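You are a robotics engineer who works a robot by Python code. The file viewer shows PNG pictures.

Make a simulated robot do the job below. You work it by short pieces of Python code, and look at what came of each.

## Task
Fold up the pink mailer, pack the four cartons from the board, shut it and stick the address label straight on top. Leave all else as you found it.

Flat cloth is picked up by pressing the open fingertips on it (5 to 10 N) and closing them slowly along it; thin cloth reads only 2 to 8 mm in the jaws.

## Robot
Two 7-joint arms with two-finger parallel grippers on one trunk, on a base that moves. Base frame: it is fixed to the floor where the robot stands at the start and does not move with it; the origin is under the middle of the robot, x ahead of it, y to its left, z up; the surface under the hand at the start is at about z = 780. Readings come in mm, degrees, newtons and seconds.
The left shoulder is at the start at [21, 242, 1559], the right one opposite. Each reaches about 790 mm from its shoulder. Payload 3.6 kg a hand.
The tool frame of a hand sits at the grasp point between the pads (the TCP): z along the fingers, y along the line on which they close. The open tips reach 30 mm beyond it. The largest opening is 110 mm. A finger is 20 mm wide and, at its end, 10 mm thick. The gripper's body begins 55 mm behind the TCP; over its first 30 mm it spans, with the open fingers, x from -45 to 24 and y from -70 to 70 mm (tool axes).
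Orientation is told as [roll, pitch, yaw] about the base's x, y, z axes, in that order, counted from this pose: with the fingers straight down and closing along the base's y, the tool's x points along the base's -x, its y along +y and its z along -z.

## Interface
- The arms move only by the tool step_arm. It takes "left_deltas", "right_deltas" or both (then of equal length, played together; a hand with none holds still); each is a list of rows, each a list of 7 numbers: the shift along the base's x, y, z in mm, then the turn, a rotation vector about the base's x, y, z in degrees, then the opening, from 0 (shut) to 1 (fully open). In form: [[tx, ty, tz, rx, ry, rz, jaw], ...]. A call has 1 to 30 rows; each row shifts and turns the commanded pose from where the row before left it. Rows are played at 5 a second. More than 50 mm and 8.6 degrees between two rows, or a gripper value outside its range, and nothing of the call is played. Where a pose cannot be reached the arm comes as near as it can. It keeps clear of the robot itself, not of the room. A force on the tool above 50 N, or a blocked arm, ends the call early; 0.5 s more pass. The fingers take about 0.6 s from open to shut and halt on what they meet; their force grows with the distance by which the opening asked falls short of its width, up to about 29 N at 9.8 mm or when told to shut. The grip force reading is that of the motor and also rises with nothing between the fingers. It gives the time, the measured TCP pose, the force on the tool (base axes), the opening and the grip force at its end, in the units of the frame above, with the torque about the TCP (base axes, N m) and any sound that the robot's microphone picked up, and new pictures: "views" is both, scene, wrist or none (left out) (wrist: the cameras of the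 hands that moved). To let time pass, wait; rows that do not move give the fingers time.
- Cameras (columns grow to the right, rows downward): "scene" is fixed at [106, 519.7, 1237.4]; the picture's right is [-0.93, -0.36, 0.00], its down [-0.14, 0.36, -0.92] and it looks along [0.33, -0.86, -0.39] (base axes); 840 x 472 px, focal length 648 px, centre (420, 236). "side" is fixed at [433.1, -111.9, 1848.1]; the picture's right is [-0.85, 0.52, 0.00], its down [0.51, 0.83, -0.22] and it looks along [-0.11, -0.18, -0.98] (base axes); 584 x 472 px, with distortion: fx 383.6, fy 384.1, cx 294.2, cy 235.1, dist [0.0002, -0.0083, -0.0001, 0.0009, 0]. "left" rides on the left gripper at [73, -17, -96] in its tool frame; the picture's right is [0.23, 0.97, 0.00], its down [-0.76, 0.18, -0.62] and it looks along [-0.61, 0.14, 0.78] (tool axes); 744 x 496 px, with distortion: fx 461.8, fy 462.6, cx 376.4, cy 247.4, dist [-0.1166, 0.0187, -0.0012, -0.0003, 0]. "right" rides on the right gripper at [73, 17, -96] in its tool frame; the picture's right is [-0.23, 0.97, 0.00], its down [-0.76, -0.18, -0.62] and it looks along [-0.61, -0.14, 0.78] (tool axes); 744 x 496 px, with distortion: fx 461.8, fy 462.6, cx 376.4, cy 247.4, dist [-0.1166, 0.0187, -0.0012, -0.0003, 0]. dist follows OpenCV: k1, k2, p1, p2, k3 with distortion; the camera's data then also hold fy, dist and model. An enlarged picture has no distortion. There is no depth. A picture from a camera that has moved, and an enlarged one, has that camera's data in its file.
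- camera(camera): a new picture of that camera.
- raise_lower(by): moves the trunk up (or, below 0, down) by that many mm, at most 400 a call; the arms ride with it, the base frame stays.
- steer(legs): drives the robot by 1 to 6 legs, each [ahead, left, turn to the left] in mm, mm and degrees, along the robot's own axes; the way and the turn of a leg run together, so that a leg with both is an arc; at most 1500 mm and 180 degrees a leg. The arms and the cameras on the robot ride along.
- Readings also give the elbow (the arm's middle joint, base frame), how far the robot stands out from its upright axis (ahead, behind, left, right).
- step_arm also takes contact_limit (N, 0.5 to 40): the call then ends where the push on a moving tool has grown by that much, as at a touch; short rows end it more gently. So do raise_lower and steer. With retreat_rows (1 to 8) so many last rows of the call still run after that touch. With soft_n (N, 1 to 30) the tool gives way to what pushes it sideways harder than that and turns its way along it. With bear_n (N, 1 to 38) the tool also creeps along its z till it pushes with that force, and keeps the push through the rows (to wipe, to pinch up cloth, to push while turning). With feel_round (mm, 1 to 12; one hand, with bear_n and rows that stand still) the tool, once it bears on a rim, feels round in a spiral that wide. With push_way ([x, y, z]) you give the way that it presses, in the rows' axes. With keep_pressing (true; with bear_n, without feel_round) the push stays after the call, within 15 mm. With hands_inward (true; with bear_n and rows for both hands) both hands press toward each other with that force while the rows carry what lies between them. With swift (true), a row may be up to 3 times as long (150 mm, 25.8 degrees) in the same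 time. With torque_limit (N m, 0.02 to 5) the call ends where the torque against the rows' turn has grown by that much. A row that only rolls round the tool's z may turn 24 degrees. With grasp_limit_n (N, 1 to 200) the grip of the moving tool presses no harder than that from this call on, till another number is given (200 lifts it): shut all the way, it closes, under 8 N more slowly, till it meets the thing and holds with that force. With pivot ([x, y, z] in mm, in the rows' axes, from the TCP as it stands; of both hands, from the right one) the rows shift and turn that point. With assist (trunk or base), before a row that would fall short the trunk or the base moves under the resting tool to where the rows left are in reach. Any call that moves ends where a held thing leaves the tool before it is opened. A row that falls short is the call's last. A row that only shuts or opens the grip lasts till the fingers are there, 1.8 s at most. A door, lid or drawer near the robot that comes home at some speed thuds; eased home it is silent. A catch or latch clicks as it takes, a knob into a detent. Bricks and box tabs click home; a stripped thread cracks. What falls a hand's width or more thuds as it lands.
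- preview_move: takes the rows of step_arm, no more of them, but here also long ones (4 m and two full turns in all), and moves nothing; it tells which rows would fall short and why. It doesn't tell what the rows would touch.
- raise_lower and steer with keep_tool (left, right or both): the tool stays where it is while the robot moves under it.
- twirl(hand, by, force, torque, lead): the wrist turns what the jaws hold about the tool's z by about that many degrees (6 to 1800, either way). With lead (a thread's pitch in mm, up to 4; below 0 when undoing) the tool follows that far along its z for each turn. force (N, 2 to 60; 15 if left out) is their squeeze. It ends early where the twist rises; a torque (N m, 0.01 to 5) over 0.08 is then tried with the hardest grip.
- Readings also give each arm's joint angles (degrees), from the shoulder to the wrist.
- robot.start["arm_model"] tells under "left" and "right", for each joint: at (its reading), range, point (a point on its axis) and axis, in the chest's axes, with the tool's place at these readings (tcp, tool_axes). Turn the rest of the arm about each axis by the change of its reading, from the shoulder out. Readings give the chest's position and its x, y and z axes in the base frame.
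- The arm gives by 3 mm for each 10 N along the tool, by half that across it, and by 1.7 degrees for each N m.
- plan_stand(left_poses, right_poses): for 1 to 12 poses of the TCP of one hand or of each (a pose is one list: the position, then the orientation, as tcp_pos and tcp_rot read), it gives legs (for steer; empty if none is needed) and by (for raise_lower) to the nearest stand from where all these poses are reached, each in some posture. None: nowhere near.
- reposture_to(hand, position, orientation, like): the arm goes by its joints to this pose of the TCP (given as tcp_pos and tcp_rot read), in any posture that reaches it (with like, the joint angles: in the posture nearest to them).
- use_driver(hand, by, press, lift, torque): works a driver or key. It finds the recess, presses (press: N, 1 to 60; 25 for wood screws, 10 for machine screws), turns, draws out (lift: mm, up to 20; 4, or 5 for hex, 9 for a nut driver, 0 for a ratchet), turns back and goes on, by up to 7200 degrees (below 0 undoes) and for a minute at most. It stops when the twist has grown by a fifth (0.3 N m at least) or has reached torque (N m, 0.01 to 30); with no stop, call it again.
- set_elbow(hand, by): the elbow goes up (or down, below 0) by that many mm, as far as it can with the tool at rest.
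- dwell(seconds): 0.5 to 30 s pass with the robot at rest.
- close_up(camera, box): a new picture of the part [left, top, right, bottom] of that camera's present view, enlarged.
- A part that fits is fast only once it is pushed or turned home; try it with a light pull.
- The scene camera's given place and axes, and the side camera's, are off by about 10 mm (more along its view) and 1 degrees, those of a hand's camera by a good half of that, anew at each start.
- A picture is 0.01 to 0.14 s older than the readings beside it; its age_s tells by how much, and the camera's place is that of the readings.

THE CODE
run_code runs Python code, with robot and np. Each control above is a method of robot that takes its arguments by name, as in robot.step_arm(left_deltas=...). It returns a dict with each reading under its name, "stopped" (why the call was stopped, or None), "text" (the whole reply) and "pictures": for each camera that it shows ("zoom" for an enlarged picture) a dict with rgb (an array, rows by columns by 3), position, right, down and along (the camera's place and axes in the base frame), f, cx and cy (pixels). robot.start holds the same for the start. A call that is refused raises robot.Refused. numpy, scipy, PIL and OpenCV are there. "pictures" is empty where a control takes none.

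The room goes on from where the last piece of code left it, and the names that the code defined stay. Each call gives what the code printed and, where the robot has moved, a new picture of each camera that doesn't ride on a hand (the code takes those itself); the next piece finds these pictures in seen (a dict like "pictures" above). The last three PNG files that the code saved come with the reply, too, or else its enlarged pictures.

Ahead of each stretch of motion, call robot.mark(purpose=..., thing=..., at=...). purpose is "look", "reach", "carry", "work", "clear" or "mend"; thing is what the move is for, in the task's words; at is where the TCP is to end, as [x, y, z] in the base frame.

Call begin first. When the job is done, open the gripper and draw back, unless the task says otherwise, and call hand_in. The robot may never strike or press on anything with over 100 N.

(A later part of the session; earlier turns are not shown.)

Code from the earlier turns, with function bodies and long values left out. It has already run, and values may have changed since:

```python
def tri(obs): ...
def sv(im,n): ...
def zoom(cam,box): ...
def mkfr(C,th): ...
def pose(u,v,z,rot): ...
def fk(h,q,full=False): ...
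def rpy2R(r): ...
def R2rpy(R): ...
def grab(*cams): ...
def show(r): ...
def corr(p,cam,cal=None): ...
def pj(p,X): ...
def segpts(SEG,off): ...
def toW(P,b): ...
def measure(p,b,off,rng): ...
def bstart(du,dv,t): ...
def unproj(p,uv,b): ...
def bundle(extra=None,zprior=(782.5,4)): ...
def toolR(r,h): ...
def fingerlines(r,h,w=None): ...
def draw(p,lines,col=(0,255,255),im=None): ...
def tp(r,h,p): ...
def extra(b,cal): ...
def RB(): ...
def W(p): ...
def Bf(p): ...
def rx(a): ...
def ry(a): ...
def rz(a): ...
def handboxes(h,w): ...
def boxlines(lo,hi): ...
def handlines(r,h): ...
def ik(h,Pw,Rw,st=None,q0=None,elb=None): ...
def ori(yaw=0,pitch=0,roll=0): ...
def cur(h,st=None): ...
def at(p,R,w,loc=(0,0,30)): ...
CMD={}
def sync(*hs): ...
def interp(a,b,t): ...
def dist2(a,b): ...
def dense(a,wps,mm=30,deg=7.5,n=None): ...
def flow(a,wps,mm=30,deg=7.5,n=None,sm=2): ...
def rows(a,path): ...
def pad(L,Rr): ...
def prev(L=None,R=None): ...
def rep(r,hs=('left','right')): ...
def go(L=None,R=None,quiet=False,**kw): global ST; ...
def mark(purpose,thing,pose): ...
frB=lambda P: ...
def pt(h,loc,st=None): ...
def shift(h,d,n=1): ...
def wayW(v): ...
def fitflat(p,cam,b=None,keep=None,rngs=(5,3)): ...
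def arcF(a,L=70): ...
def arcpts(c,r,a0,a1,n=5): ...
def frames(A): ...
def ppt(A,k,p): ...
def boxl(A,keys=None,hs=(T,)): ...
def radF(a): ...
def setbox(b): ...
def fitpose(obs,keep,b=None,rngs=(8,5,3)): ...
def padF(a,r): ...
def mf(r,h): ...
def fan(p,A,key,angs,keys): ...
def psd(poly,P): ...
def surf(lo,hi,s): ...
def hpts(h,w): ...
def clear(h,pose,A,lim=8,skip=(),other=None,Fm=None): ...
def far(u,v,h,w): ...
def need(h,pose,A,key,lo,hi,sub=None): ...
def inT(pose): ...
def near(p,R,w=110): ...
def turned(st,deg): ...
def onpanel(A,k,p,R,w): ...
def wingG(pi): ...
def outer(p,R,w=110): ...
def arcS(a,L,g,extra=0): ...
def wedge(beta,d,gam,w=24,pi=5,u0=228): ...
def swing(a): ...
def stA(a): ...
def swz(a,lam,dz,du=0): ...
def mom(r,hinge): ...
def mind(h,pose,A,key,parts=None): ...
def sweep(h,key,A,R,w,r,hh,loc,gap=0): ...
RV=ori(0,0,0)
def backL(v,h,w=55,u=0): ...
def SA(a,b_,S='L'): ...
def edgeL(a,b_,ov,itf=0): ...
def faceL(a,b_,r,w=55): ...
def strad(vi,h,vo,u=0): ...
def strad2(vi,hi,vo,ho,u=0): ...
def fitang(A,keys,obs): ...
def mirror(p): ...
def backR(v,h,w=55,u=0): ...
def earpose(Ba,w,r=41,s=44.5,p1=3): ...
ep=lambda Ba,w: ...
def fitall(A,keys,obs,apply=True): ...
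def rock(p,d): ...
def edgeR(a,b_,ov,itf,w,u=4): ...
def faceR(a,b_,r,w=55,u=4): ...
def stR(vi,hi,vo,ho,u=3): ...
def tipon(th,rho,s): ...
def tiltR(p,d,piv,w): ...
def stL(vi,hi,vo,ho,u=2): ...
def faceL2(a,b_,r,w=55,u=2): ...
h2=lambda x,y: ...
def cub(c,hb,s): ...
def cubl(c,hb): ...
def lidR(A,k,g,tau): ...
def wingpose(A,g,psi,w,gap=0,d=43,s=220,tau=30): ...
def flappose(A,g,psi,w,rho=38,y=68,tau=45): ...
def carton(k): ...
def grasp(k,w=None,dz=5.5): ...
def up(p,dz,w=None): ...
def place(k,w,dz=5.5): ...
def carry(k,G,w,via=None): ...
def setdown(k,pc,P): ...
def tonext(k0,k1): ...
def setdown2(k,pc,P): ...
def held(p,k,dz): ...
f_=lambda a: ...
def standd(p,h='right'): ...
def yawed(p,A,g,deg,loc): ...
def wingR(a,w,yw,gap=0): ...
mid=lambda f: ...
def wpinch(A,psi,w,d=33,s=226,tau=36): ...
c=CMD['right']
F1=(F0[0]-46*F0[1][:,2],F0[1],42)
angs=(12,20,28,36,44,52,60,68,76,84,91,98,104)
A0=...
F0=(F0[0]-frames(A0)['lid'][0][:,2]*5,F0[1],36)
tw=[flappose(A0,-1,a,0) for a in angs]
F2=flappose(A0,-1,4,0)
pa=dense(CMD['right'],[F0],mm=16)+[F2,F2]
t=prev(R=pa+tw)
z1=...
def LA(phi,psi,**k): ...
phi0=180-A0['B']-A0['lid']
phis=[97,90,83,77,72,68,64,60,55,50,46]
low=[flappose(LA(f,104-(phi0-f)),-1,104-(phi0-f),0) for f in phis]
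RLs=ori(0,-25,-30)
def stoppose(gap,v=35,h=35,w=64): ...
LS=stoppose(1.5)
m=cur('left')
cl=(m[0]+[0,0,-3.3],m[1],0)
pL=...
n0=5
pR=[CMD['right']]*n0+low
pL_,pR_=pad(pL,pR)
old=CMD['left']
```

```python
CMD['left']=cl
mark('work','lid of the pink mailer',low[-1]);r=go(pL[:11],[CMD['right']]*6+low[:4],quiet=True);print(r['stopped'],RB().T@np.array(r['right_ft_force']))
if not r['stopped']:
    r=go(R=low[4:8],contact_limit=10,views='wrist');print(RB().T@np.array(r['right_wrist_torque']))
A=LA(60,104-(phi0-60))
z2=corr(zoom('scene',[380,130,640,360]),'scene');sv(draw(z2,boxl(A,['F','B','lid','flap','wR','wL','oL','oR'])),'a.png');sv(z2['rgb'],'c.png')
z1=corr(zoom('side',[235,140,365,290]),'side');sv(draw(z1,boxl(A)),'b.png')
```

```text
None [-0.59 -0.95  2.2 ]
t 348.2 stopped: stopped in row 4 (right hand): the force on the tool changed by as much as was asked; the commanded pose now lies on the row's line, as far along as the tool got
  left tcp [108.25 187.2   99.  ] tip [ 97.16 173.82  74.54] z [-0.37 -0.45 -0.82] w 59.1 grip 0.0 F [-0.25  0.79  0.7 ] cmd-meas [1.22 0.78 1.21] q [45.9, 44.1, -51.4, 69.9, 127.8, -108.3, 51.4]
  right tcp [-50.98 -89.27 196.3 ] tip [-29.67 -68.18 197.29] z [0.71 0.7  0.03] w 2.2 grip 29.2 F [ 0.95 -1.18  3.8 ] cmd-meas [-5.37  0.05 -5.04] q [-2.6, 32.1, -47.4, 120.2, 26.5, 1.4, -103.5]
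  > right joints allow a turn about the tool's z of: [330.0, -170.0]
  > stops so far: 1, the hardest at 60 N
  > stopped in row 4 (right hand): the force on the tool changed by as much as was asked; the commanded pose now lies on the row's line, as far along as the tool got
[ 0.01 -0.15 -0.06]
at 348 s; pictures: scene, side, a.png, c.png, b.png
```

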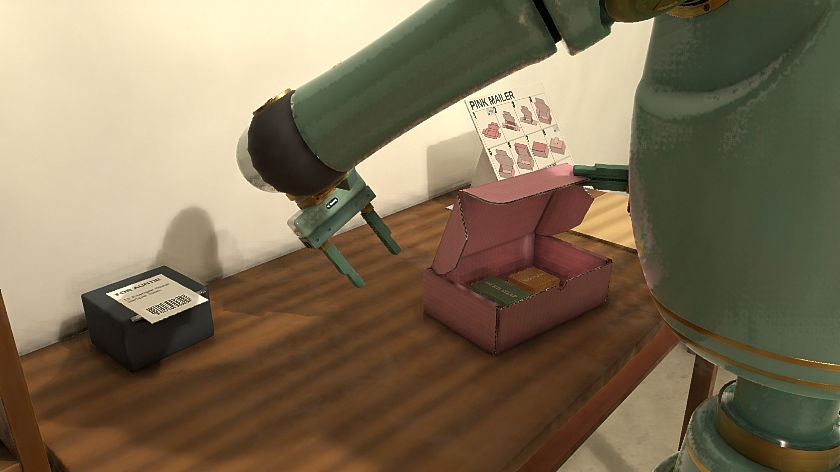

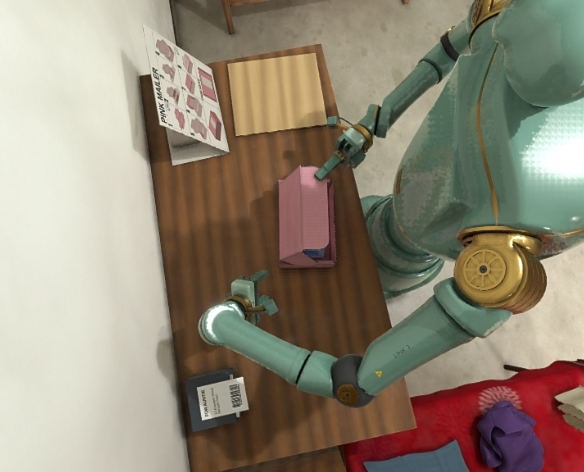

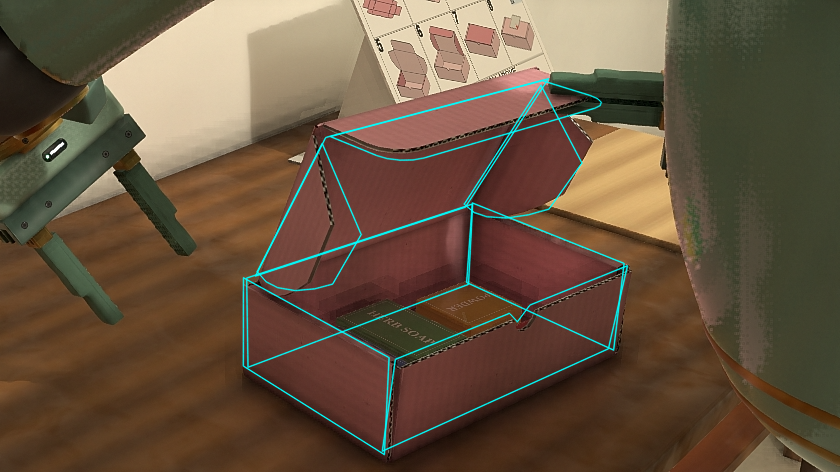

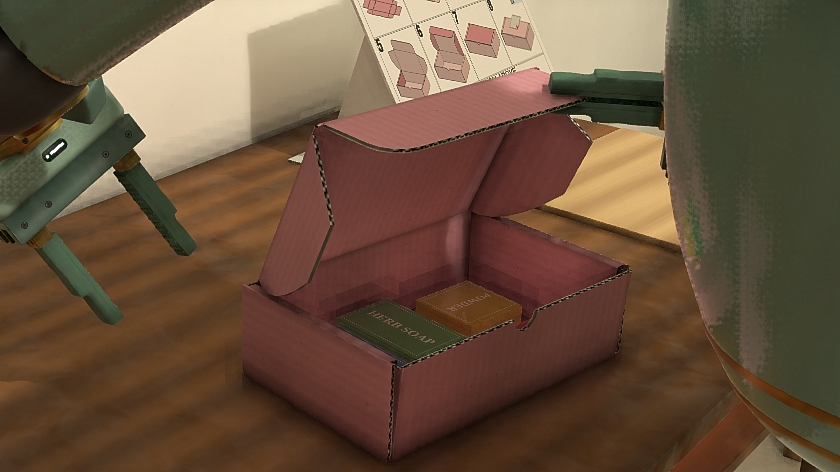

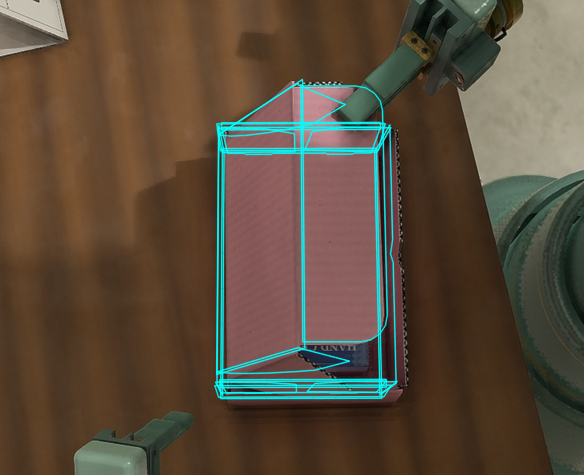

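```python
za=corr(zoom('scene',[418,225,498,295]),'scene');sv(np.clip(za['rgb'].astype(float)*1.7,0,255).astype('uint8'),'a.png')
zb=corr(zoom('scene',[520,185,610,250]),'scene');sv(np.clip(zb['rgb'].astype(float)*1.7,0,255).astype('uint8'),'b.png')
pl=corr(grab('left')[0],'left');pr=corr(grab('right')[0],'right');sv(np.vstack([pl['rgb'],pr['rgb']]),'c.png')
```

```text
at 348 s; pictures: a.png, b.png, c.png
```

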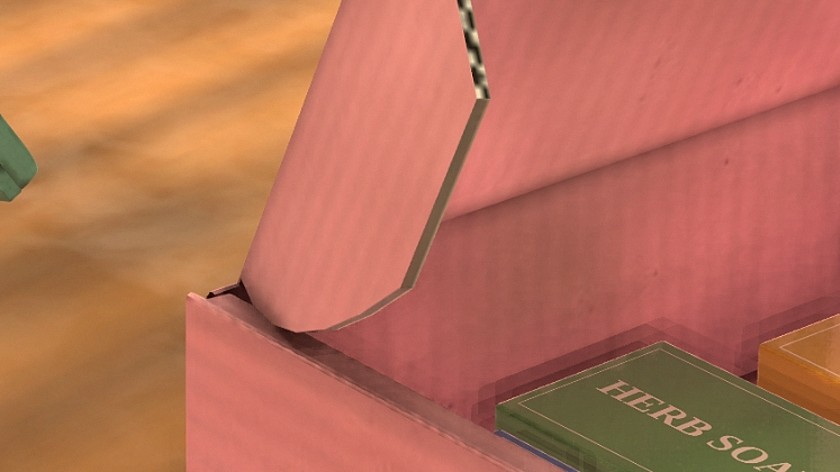

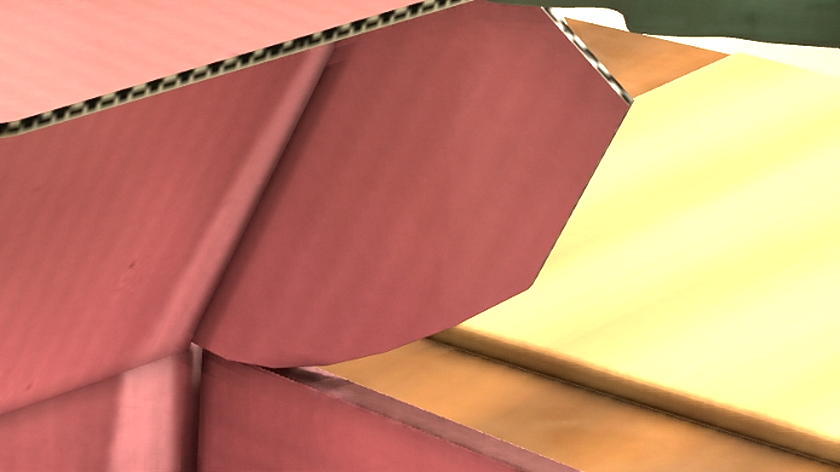

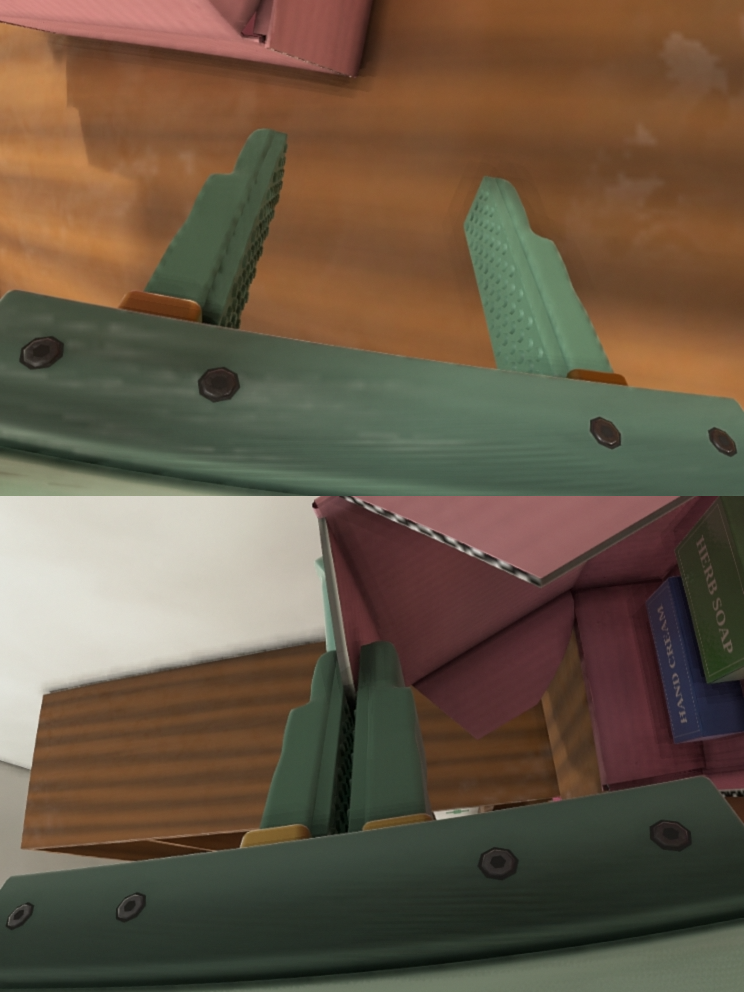

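```python
obs=[(z2,'oL',[-73,116,1.5],(388,461)),(z2,'oR',[-73,-116,1.5],(620,353)),(z2,'F',[-140.8,113,1.5],(399,366)),(z2,'F',[-140.8,-113,1.5],(630,269)),(z2,'oL',[73,185.5,0],(243,286)),(z2,'oL',[73,116,0],(243,373)),(z2,'lid',[280.3,105,1.5],(318,126)),(z2,'wL',[252,164.5,1.5],(331,224)),(z2,'wL',[202,164.5,1.5],(309,285)),(z2,'wR',[252,-164.5,1.5],(592,141)),(z2,'wR',[202,-164.5,1.5],(563,194)),(z2,'flap',[342.8,80,1.5],(400,151)),
(z1,'F',[-140.8,-113,1.5],(398,131)),(z1,'F',[-140.8,113,1.5],(406,386)),(z1,'lid',[280.3,-105,1.5],(293,83)),(z1,'lid',[280.3,105,1.5],(299,346))]
A0=fitall({**LA(65,65),'wL':70,'wR':70},['B','lid','flap','wL','wR'],obs);phi1=180-A0['B']-A0['lid'];print('phi',phi1)
sv(draw(z2,boxl(A0,['F','B','lid','flap','wR','wL','oL','oR'])),'a.png');sv(draw(z1,boxl(A0)),'b.png')
def AS(phi,wL=92,wR=92,psi=48): return {**A0,'lid':180-phi-A0['B'],'flap':psi,'wL':wL,'wR':wR}
def edgestrad(phi,wl,gt=0,gs=0,s=236,tau=22):
    A=AS(phi,wl);Rl,t=frames(A)['lid'];a=np.array([s,86,-gt]);b=(ppt(A,'wL',[s,105+38,-gs])-t)@Rl
    a0=np.array([s,86,0.]);b0=np.array([s,106.5,39.5]);y=(b0-a0)/np.linalg.norm(b0-a0);z0=np.array([0,-y[2],y[1]]);tt=np.radians(tau)
    z=z0*np.cos(tt)+np.array([-np.sin(tt),0,0]);x_=np.array([np.cos(tt),0,0])+z0*np.sin(tt)
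    # tilt so that both pad ends meet their points
    y=(b-a)/np.linalg.norm(b-a);z0=np.array([0,-y[2],y[1]]);z=z0*np.cos(tt)+np.array([-np.sin(tt),0,0]);x_=np.array([np.cos(tt),0,0])+z0*np.sin(tt)
    R=Rl@np.c_[x_,np.cross(z,x_),z];return at(Rl@((a+b)/2)+t,R,np.linalg.norm(b-a),(10,0,30))
E0=edgestrad(phi1,A0['wL'],gt=5,gs=6);E1=edgestrad(phi1,A0['wL'],gt=-.5,gs=2)
for p in (E0,E1): print(p[1][:,2],p[1][:,0],p[2],clear('left',p,A0,lim=9,other=cur('right')))
pL=flow(CMD['left'],[(E0[0]-42*E0[1][:,2],E0[1],E0[2]+6),E0],mm=24,sm=1);print([x for x in (clear('left',p,A0,lim=4) for p in pL) if x])
dn=[edgestrad(f,93) for f in (phi1,60,55,50,45,40)]
for f,p in zip((phi1,60,55,50,45,40),dn): print(round(f),round(p[2]),clear('left',p,AS(f,93),lim=9))
print(prev(L=pL+[E1]+dn))
```

```text
shift [-6.7  3.7  0. ] turn 0.55 {'B': np.float64(89.6), 'lid': np.float64(24.6), 'flap': np.float64(70.4), 'wL': np.float64(70.1), 'wR': np.float64(72.9)} res mm [-0.5  0.6 -1.4  0.1  1.9  0.2  1.9  0.7 -1.1 -1.4 -1.1 -0.1 -1.3 -0.3  0.5  0.4 -0.5 -2.4  0.1  1.   0.2 -0.3  9.3  0.1 -0.4 -2.8  0.8  0.3  0.3
 -2.3 -0.7  3.9]
phi 65.7412925167568
[-0.44 -0.66 -0.61] [-0.62 -0.27  0.74] 55.62005063588903 [(5.0, 'tipm', 'lid'), (6.0, 'tipp', 'wL')]
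[-0.44 -0.66 -0.61] [-0.62 -0.27  0.74] 50.02979963255485 [(-0.5, 'tipm', 'lid'), (2.0, 'tipp', 'wL')]
[]
66 44 [(-0.0, 'tipm', 'lid'), (-0.0, 'tipp', 'wL'), (8.7, 'tipm', 'wL')]
60 44 [(0.0, 'tipm', 'lid'), (-0.0, 'tipp', 'wL'), (8.7, 'tipm', 'wL')]
55 44 [(0.0, 'tipm', 'lid'), (-0.0, 'tipp', 'wL'), (8.7, 'tipm', 'wL')]
50 44 [(0.0, 'tipm', 'lid'), (0.0, 'tipp', 'wL'), (8.7, 'tipm', 'wL')]
45 44 [(0.0, 'tipm', 'lid'), (0.0, 'tipp', 'wL'), (8.7, 'tipm', 'wL')]
40 44 [(-0.0, 'tipm', 'lid'), (-0.0, 'tipp', 'wL'), (8.7, 'tipm', 'wL')]
every row is in reach
at 348 s; pictures: scene, side, a.png, b.png
```

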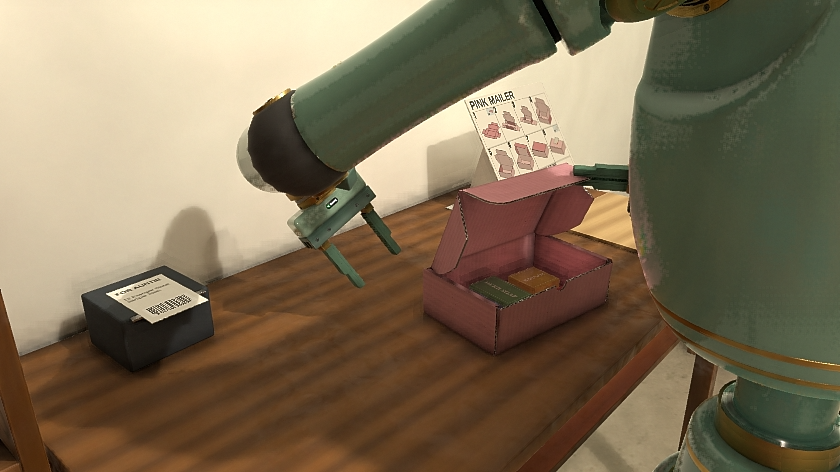

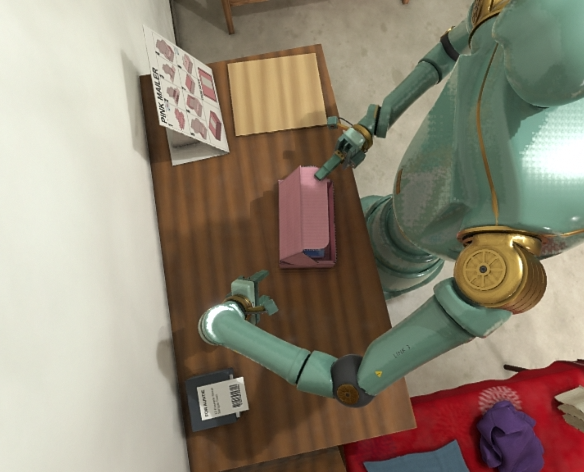

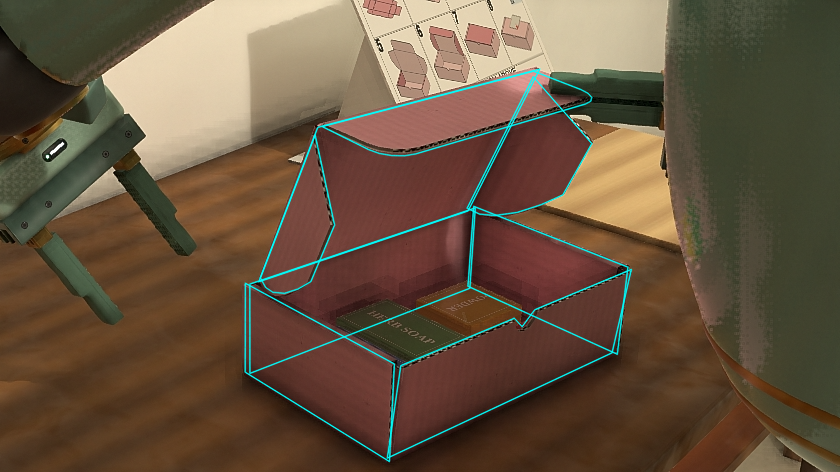

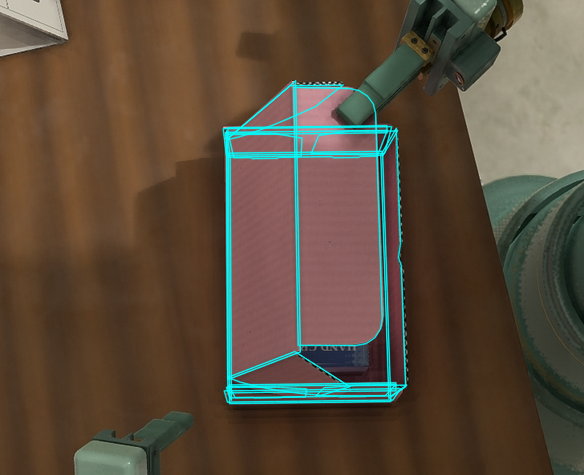

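```python
def touch(R,w,fing,P,n,rr=2.5):
    "put the extreme point (along -n) of the named fingertips at P"
    V=[]
    for g in fing:
        V+=[[a*(10-rr),g*(w/2+b),30-rr] for a in(-1,1) for b in((rr,10-rr) if w>0 else (10-rr,))]
    V=np.array(V)@R.T;d=V@n;wt=np.exp(-(d-d.min())/1.0);c=(V*wt[:,None]).sum(0)/wt.sum();c=c+n*(d.min()-c@n)
    return (np.array(P,float)-(c-rr*n),R,w)
zt=np.array([0,.64,-.77]);zt/=np.linalg.norm(zt);yt=-np.array([.38,.71,.59]);yt-=zt*(yt@zt);yt/=np.linalg.norm(yt);RT=np.c_[np.cross(yt,zt),yt,zt]
sync('right');c=CMD['right']=(*CMD['right'][:2],0)
Rm=lambda f:interp(c,(c[0],RT,0),f)[1]
def wpush(phi,wr,f,gap=0,s=236,d=40):
    A=AS(phi,wR=wr);n=-frames(A)['wR'][0][:,2];return touch(Rm(f),0,(1,-1),ppt(A,'wR',[s,-105-d,-gap]),n)
K0=wpush(phi1+1,72,.45,gap=7)
pR=[(c[0]+[0,0,2],c[1],16)];pR+=flow(pR[0],[(c[0]-48*c[1][:,2]+[0,0,5],c[1],16),at([-50,-135,180],Rm(.22),4),(K0[0]+[-6,-12,8],Rm(.4),0),K0],mm=22,sm=1)
Ax=AS(phi1,70,72,50)
for p in pR: print((p[0]+30*p[1][:,2]).round(0),round(p[2]),clear('right',p,Ax,lim=7))
dnR=[wpush(f,94,k) for f,k in zip((phi1,60,55,50,45,40),(.5,.55,.6,.65,.7,.75))]
for f,p in zip((phi1,60,55,50,45,40),dnR): print(round(f),(p[0]+30*p[1][:,2]).round(0),clear('right',p,AS(f,93,94),lim=12))
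t=prev(R=pR+dnR);print(t)
if t.startswith('every'):
    mark('mend','left wing and lid of the pink mailer',E1);r=go(L=pL+[E1],quiet=True);print(r['stopped'],RB().T@np.array(r['left_ft_force']),pt('left',(0,0,30)),E1[0]+30*E1[1][:,2])
    z2=corr(zoom('scene',[380,130,640,360]),'scene');sv(z2['rgb'],'a.png');pl=corr(grab('left')[0],'left');sv(draw(pl,boxl(A0,['lid','wL','flap','oL'],hs=(0,))),'b.png')
```

```text
[-24. -72. 199.] 16 [(-1.5, 'tipm', 'flap'), (-1.0, 'finm', 'flap')]
[-39. -86. 200.] 16 [(-1.5, 'tipm', 'flap')]
[ -50. -101.  199.] 15 []
[ -54. -116.  192.] 11 []
[ -48. -129.  183.] 6 []
[ -36. -136.  172.] 3 []
[ -19. -140.  161.] 2 []
[  -3. -139.  150.] 1 []
[   8. -132.  139.] 0 [(6.2, 'tipm', 'wR')]
66 [   1. -111.  133.] [(-1.4, 'tipm', 'wR'), (2.4, 'tipp', 'wR')]
60 [  -6. -111.  125.] [(-1.4, 'tipm', 'wR'), (2.8, 'tipp', 'wR')]
55 [ -11. -111.  118.] [(-1.3, 'tipm', 'wR'), (3.2, 'tipp', 'wR')]
50 [ -16. -111.  110.] [(-1.3, 'tipm', 'wR'), (3.6, 'tipp', 'wR')]
45 [ -20. -111.  102.] [(-1.3, 'tipm', 'wR'), (3.9, 'tipp', 'wR')]
40 [ -23. -111.   93.] [(-1.3, 'tipm', 'wR'), (4.3, 'tipp', 'wR')]
every row is in reach
None [ 0.16  0.33 -0.8 ] [ 22.58 105.05 142.13] [ 23.15 106.26 143.8 ]
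at 350 s; pictures: scene, side, a.png, b.png
```

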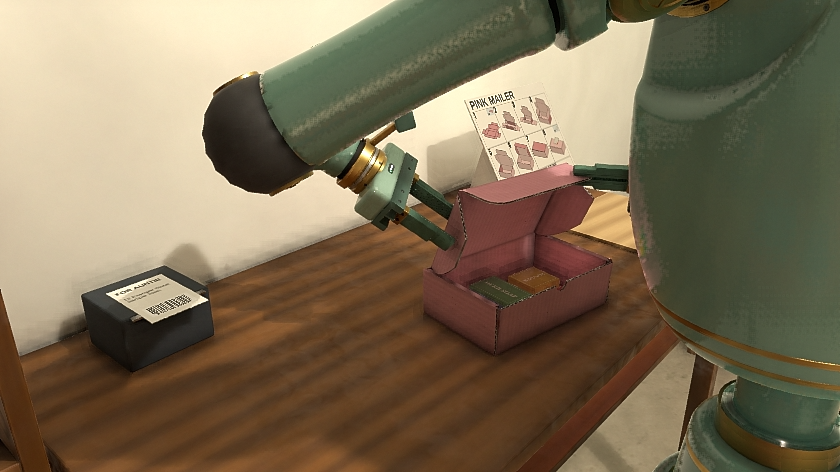

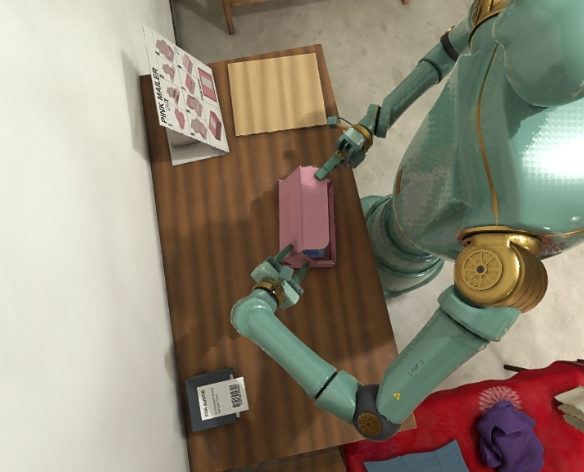

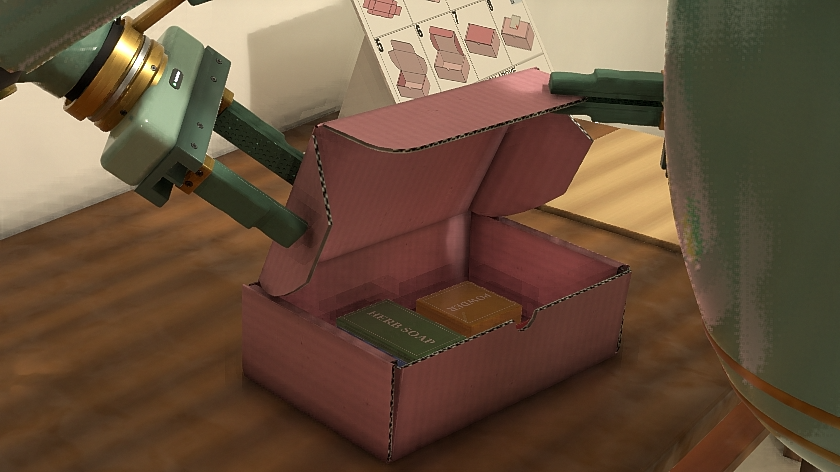

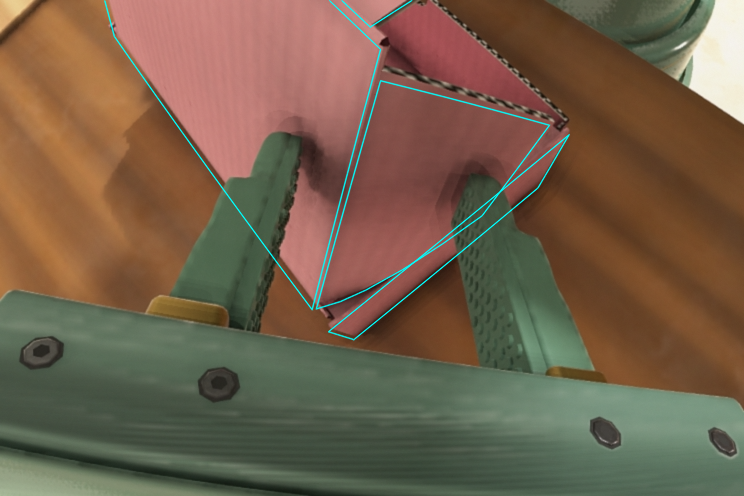

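```python
mark('mend','right wing of the lid of the pink mailer',K0);r=go(R=pR,views='wrist')
Ax=AS(phi1,70,72,50)
z2=corr(zoom('scene',[380,130,640,360]),'scene');sv(draw(z2,boxl(Ax,['F','B','lid','flap','wR','wL','oL','oR'])),'a.png')
pr=corr(r['pictures']['right'],'right');sv(draw(pr,boxl(Ax,['lid','wR','flap','oR'],hs=(0,))),'b.png')
z1=corr(zoom('side',[235,140,365,290]),'side');sv(draw(z1,boxl(Ax)),'c.png')
```

```text
t 352.7 stopped: None
  left tcp [ 38.68 125.04 160.7 ] tip [ 25.39 105.21 142.53] z [-0.44 -0.66 -0.61] w 50.7 grip 0.5 F [ 0.87 -0.29 -0.5 ] cmd-meas [-2.31  0.99  1.39] q [41.7, 55.5, -56.3, 93.7, 143.2, -92.5, 92.2]
  right tcp [  -5.73 -156.36  149.4 ] tip [   8.25 -132.66  137.45] z [ 0.47  0.79 -0.4 ] w 0.0 grip 22.8 F [-0.21 -0.24  0.5 ] cmd-meas [0.01 0.86 1.22] q [45.9, 52.2, -85.9, 115.0, 50.4, -6.9, -87.4]
  > right joints allow a turn about the tool's z of: [290.0, -240.0]
  > stops so far: 1, the hardest at 60 N
at 353 s; pictures: scene, side, a.png, b.png, c.png
```

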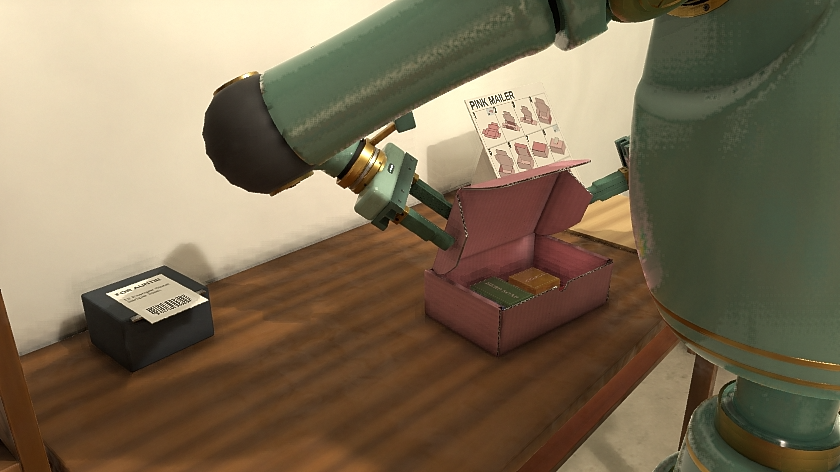

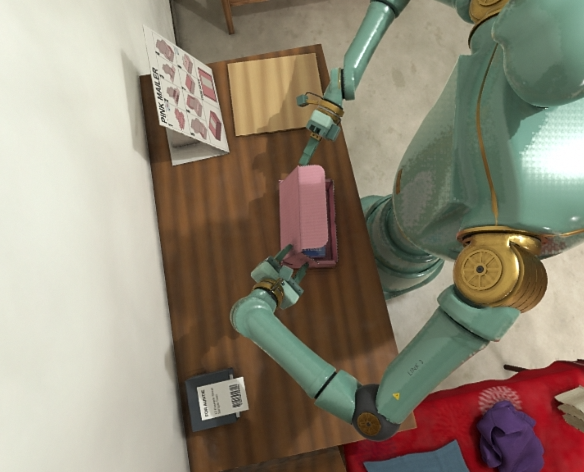

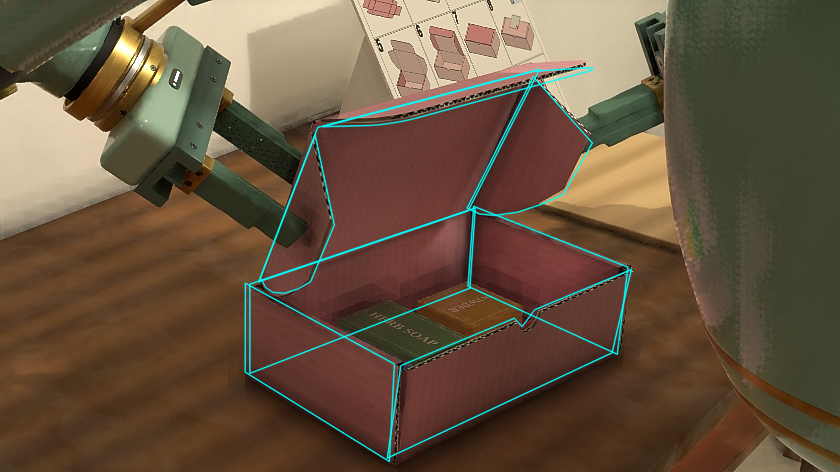

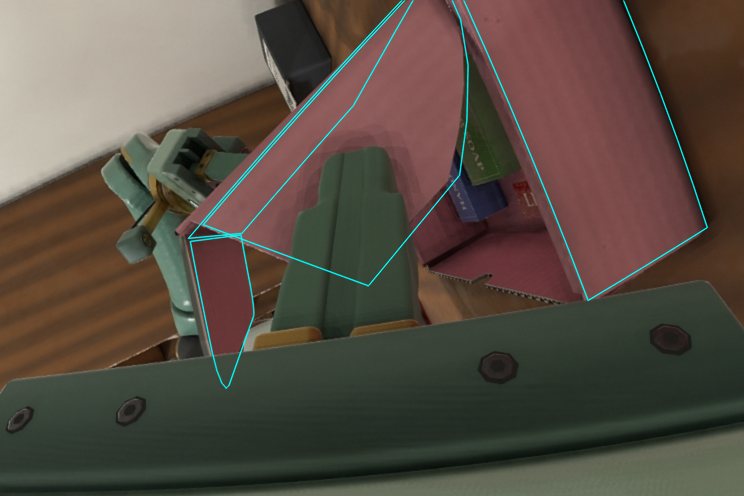

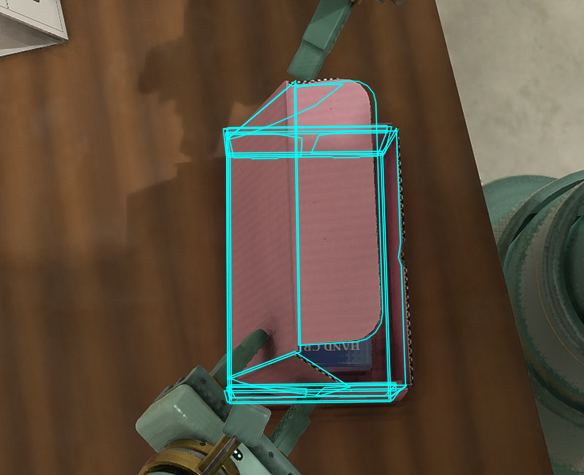

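```python
Lp=[edgestrad(phi1+1,a) for a in(78,86,94)]+[edgestrad(f,94) for f in(62,57,52,46,40)]
Rp=[wpush(phi1+1,a,k) for a,k in((76,.47),(86,.49),(95,.5))]+[wpush(f,95,k) for f,k in zip((62,57,52,46,40),(.55,.6,.65,.7,.75))]
t=prev(Lp,Rp);print(t)
if t.startswith('every'):
    mark('work','wings and lid of the pink mailer',Lp[-1]);r=go(Lp,Rp,contact_limit=8,views='wrist')
    Ax=AS(40,93,93,50)
    z2=corr(zoom('scene',[380,150,640,360]),'scene');sv(draw(z2,boxl(Ax,['F','B','lid','flap','wR','wL','oL','oR'])),'a.png')
    sv(np.hstack([r['pictures']['left']['rgb'],r['pictures']['right']['rgb']]),'b.png')
    z1=corr(zoom('side',[235,140,365,290]),'side');sv(draw(z1,boxl(Ax)),'c.png')
```

```text
every row is in reach
t 355.9 stopped: None
  left tcp [ -5.16 124.18 127.9 ] tip [ -3.89  98.71 112.1 ] z [ 0.04 -0.85 -0.53] w 44.0 grip 1.5 F [ 1.73 -0.37  2.6 ] cmd-meas [-1.42 -0.49  1.72] q [7.3, 66.0, -40.5, 113.0, 125.3, -41.3, 53.8]
  right tcp [ -28.64 -133.34  110.2 ] tip [ -21.9  -111.18   91.13] z [ 0.22  0.74 -0.64] w 0.0 grip 23.1 F [ 0.79 -0.93  0.3 ] cmd-meas [-0.89  0.4   1.98] q [57.4, 45.4, -97.3, 112.2, 72.6, -24.3, -92.6]
  > left joints allow a turn about the tool's z of: [250.0, -150.0]
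  > right joints allow a turn about the tool's z of: [270.0, -230.0]
  > stops so far: 1, the hardest at 60 N
at 356 s; pictures: scene, side, a.png, b.png, c.png
```

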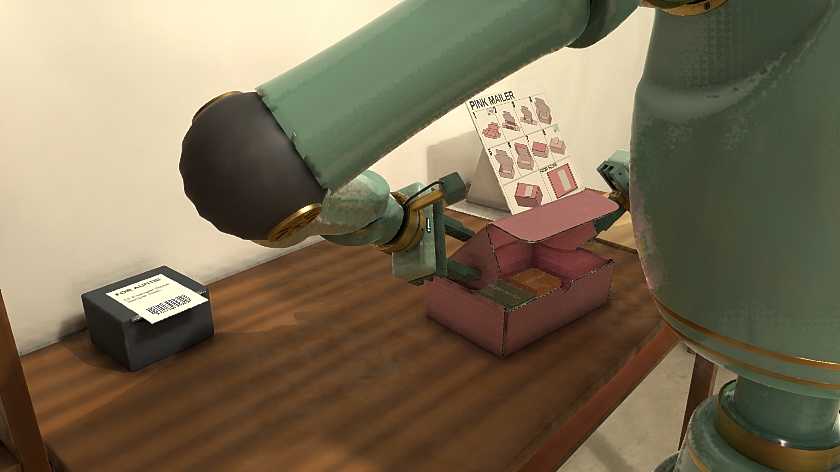

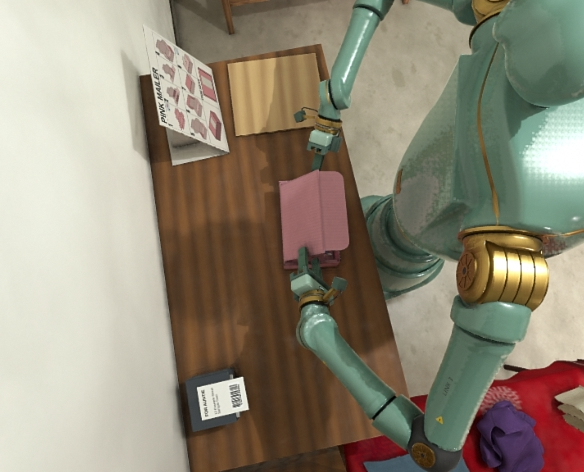

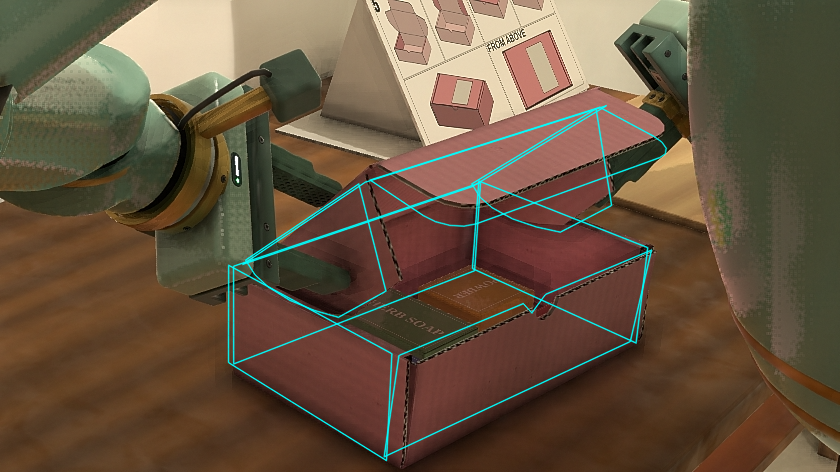

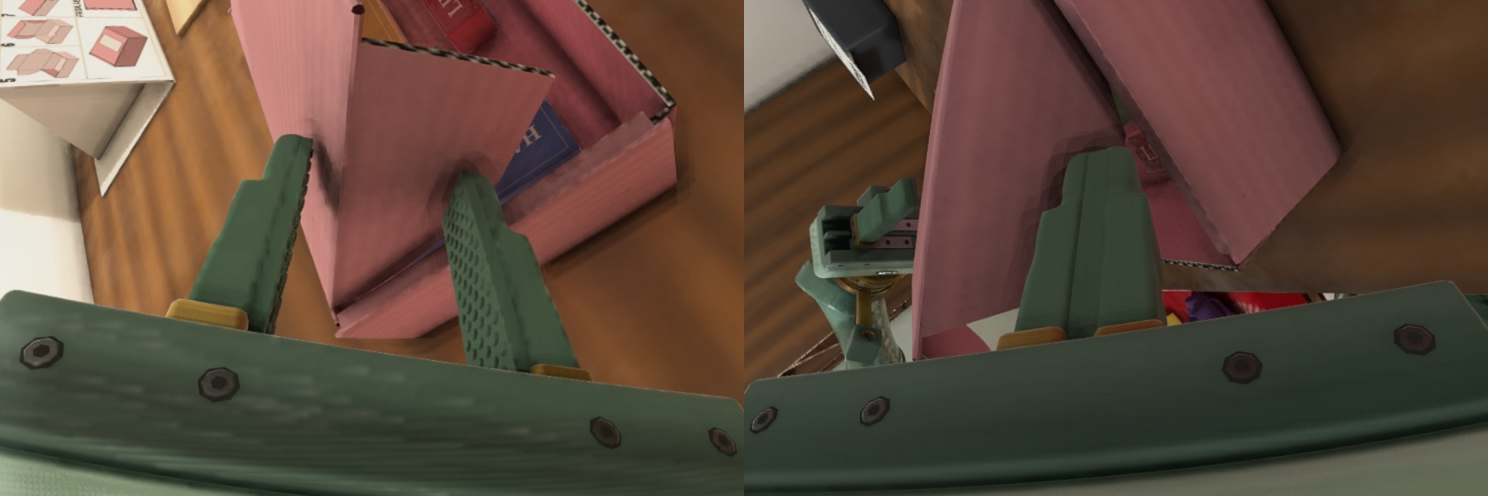

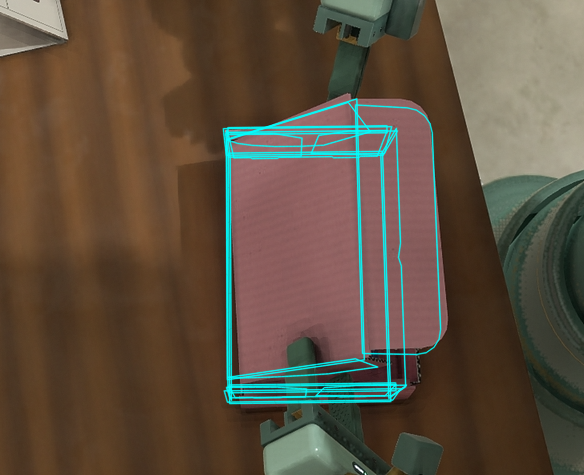

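```python
sv(z2['rgb'],'c.png')
obs=[(z2,'oL',[-73,116,1.5],(403,466)),(z2,'oR',[-73,-116,1.5],(642,340)),(z2,'F',[-140.8,113,1.5],(413,363)),(z2,'F',[-140.8,-113,1.5],(656,249)),(z2,'lid',[280.3,105,1.5],(371,168)),(z2,'lid',[280.3,-105,0],(597,89)),(z2,'wL',[252,164.5,1.5],(402,279)),(z2,'flap',[342.8,80,1.5],(478,205)),(z2,'flap',[342.8,-80,1.5],(657,139)),(z2,'oL',[73,116,0],(238,367)),
(z1,'oL',[73,116,0],(238,406)),(z1,'F',[-140.8,113,1.5],(419,382)),(z1,'lid',[280.3,-105,0],(350,97)),(z1,'lid',[280.3,105,0],(367,349)),(z1,'flap',[342.8,80,1.5],(447,322)),(z1,'flap',[342.8,-80,1.5],(430,125))]
A0=fitall(AS(45,93,90,50),['lid','flap','wL'],obs);phi2=180-A0['B']-A0['lid'];print('phi',phi2)
sv(draw(z2,boxl(A0,['F','B','lid','flap','wR','wL','oL','oR'])),'a.png');sv(draw(z1,boxl(A0)),'b.png')
```

```text
shift [-5.6 -0.3  0. ] turn 2.06 {'lid': np.float64(46.6), 'flap': np.float64(52.2), 'wL': np.float64(97.9)} res mm [-1.8  0.4 -0.4  1.   2.1 -0.9  1.2  0.8 -0.6  0.5  2.4 -0.1 -0.1 -0.2  3.9  0.6  2.2 -0.1 -4.4  2.3  0.2  1.3 -0.4  0.4 -0.8 -3.4 -0.5  5.  -1.2
 -0.2 -0.4 -1.1]
phi 43.78423510578859
at 356 s; pictures: c.png, a.png, b.png
```

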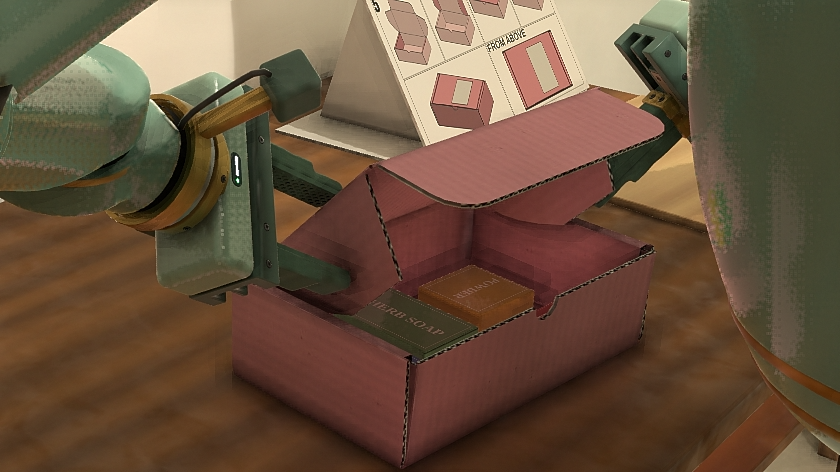

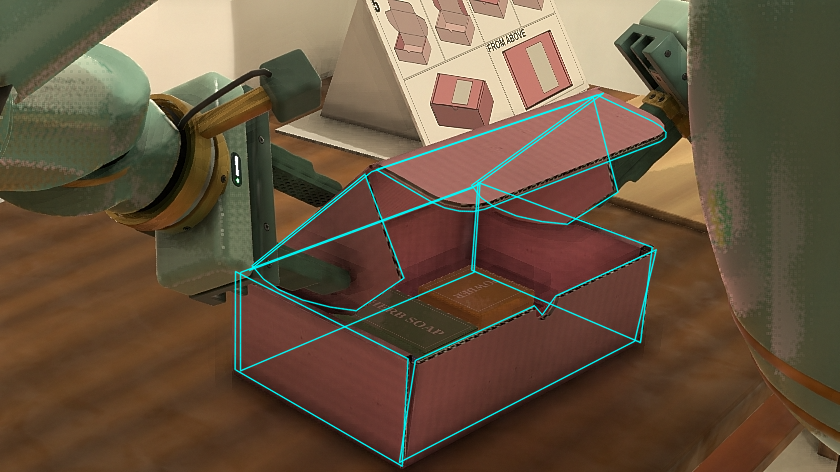

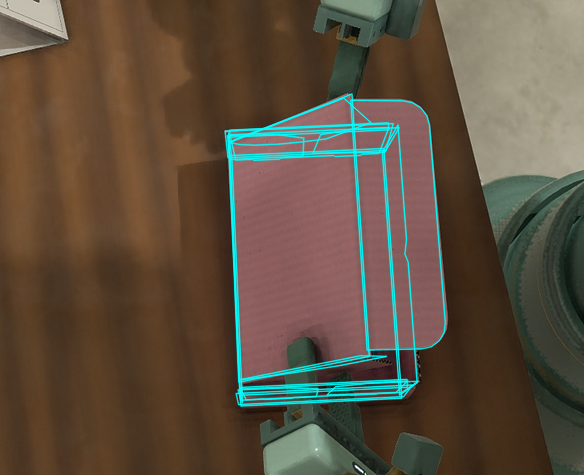

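```python
A0.update(wL=90,wR=90)
WT=70
def tuck(phi,psi,rho,gap=0,v=12,w=WT):
    A=AS(phi,90,90,psi);n=-frames(A)['flap'][0][:,2];return touch(RT,w,(1,),ppt(A,'flap',[280.3+rho,v,-gap]),n)
print('lower finger is +y:',RT[:,1])
sync('left','right');CMD['left']=(*CMD['left'][:2],44);c=CMD['right']=(*CMD['right'][:2],0)
T0=tuck(phi2,52,50,gap=7);T1=tuck(phi2+.5,61,50)
pR=flow(c,[(c[0]+[0,-16,6],c[1],0),at([-40,-140,150],interp(c,T0,.5)[1],10),at([-55,-112,198],RT,35),(T0[0]+[0,-45,16],RT,WT),T0],mm=26,sm=1)
Ax=AS(phi2,92,90,52)
for p in pR: print((p[0]+30*p[1][:,2]).round(0),round(p[2]),clear('right',p,Ax,lim=8,other=cur('left')))
SCH=[(44,71,49),(42,81,47.5),(39,91,45.5),(35,99,43.5),(31,104,41.5),(28,106,40.5)];SCH2=[(24,105,40),(20,102,40),(17,100,39)]
for f,s_,rho in SCH+SCH2:
    p=tuck(f,s_,rho);A=AS(f,90,90,s_);print(f,s_,'flap tip',ppt(A,'flap',[342.8,0,0]).round(1)[[0,2]],'low',(p[0]+p[1]@[0,WT/2+5,30]).round(0),'up',(p[0]+p[1]@[0,-WT/2-5,30]).round(0),clear('right',p,A,lim=12))
print('front wall top inner',ppt(A0,'F',[-140.8,0,3]))
LS=stoppose(.5,v=22);c=CMD['left']
pL=flow(c,[(c[0]-20*c[1][:,2]+[2,0,2],c[1],58),at([55,142,132],interp(c,LS,.4)[1],62),at([118,110,80],RLs,64),stoppose(24,v=45,h=42),stoppose(6,v=22),LS],mm=26,sm=1)
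print([x for x in (clear('left',p,AS(45,90,90,61),lim=5,other=T1) for p in pL) if x])
print(prev(R=pR+[T1]+[tuck(*s) for s in SCH+SCH2]),prev(L=pL))
```

```text
lower finger is +y: [-0.38 -0.71 -0.59]
[ -24. -125.  106.] 2 []
[ -31. -134.  126.] 6 []
[ -39. -135.  148.] 11 []
[ -46. -129.  169.] 20 []
[ -52. -115.  187.] 30 []
[-57. -97. 198.] 39 []
[-61. -74. 203.] 47 []
[-64. -50. 206.] 54 []
[-68. -25. 209.] 62 []
[-70.  -1. 210.] 68 []
[-71.  22. 205.] 70 []
[-71.  46. 196.] 70 [(5.3, 'tipp', 'flap')]
44 71 flap tip [-85.5 141.1] low [-81.  17. 151.] up [-51.  74. 198.] [(-1.3, 'tipp', 'flap')]
42 81 flap tip [-81.9 126.4] low [-78.  17. 139.] up [-48.  74. 186.] [(-1.5, 'tipp', 'flap')]
39 91 flap tip [-76.8 110.7] low [-75.  16. 126.] up [-45.  73. 173.] [(-1.0, 'tipp', 'flap'), (7.7, 'tipm', 'lid'), (7.9, 'tipm', 'flap'), (10.1, 'finp', 'flap')]
35 99 flap tip [-71.8  95.7] low [-73.  15. 114.] up [-43.  72. 161.] [(-0.9, 'tipp', 'flap'), (4.8, 'tipm', 'lid'), (5.9, 'tipm', 'flap'), (6.9, 'finp', 'flap')]
31 104 flap tip [-68.1  83.7] low [-72.  15. 104.] up [-41.  72. 151.] [(-0.9, 'tipp', 'flap'), (4.0, 'finp', 'flap'), (4.8, 'tipm', 'lid'), (6.2, 'tipm', 'flap'), (10.7, 'finp', 'lid'), (10.8, 'body', 'flap')]
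28 106 flap tip [-66.4  75.8] low [-72.  15.  97.] up [-42.  72. 144.] [(-0.9, 'tipp', 'flap'), (2.3, 'finp', 'flap'), (5.3, 'tipm', 'lid'), (6.7, 'tipm', 'flap'), (7.3, 'finp', 'lid'), (7.6, 'body', 'flap'), (8.9, 'body', 'lid'), (11.5, 'clampp', 'flap')]
24 105 flap tip [-67.5  66.4] low [-74.  15.  88.] up [-44.  72. 135.] [(-0.9, 'tipp', 'flap'), (1.3, 'finp', 'flap'), (5.4, 'finp', 'lid'), (5.6, 'tipm', 'lid'), (6.0, 'body', 'flap'), (6.9, 'body', 'lid'), (6.9, 'tipm', 'flap'), (9.7, 'clampp', 'flap'), (10.7, 'clampp', 'lid')]
20 102 flap tip [-70.1  57.1] low [-77.  15.  79.] up [-47.  72. 126.] [(-0.9, 'tipp', 'flap'), (1.0, 'finp', 'flap'), (4.2, 'tipp', 'F'), (4.8, 'finp', 'lid'), (5.3, 'body', 'flap'), (5.5, 'tipm', 'lid'), (6.1, 'body', 'lid'), (6.9, 'tipm', 'flap'), (9.0, 'clampp', 'flap'), (10.0, 'clampp', 'lid')]
17 100 flap tip [-71.3  50. ] low [-79.  15.  73.] up [-48.  72. 120.] [(-1.4, 'tipp', 'F'), (-0.9, 'tipp', 'flap'), (0.6, 'finp', 'flap'), (4.1, 'finp', 'lid'), (4.9, 'body', 'flap'), (5.9, 'body', 'lid'), (6.5, 'tipm', 'lid'), (7.8, 'tipm', 'flap'), (8.7, 'clampp', 'flap'), (9.7, 'clampp', 'lid')]
front wall top inner [-77.01   0.    71.06]
[[(1.1, 'tipm', 'B'), (1.4, 'tipp', 'B')]]
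every row is in reach every row is in reach
at 356 s; pictures: scene, side
```

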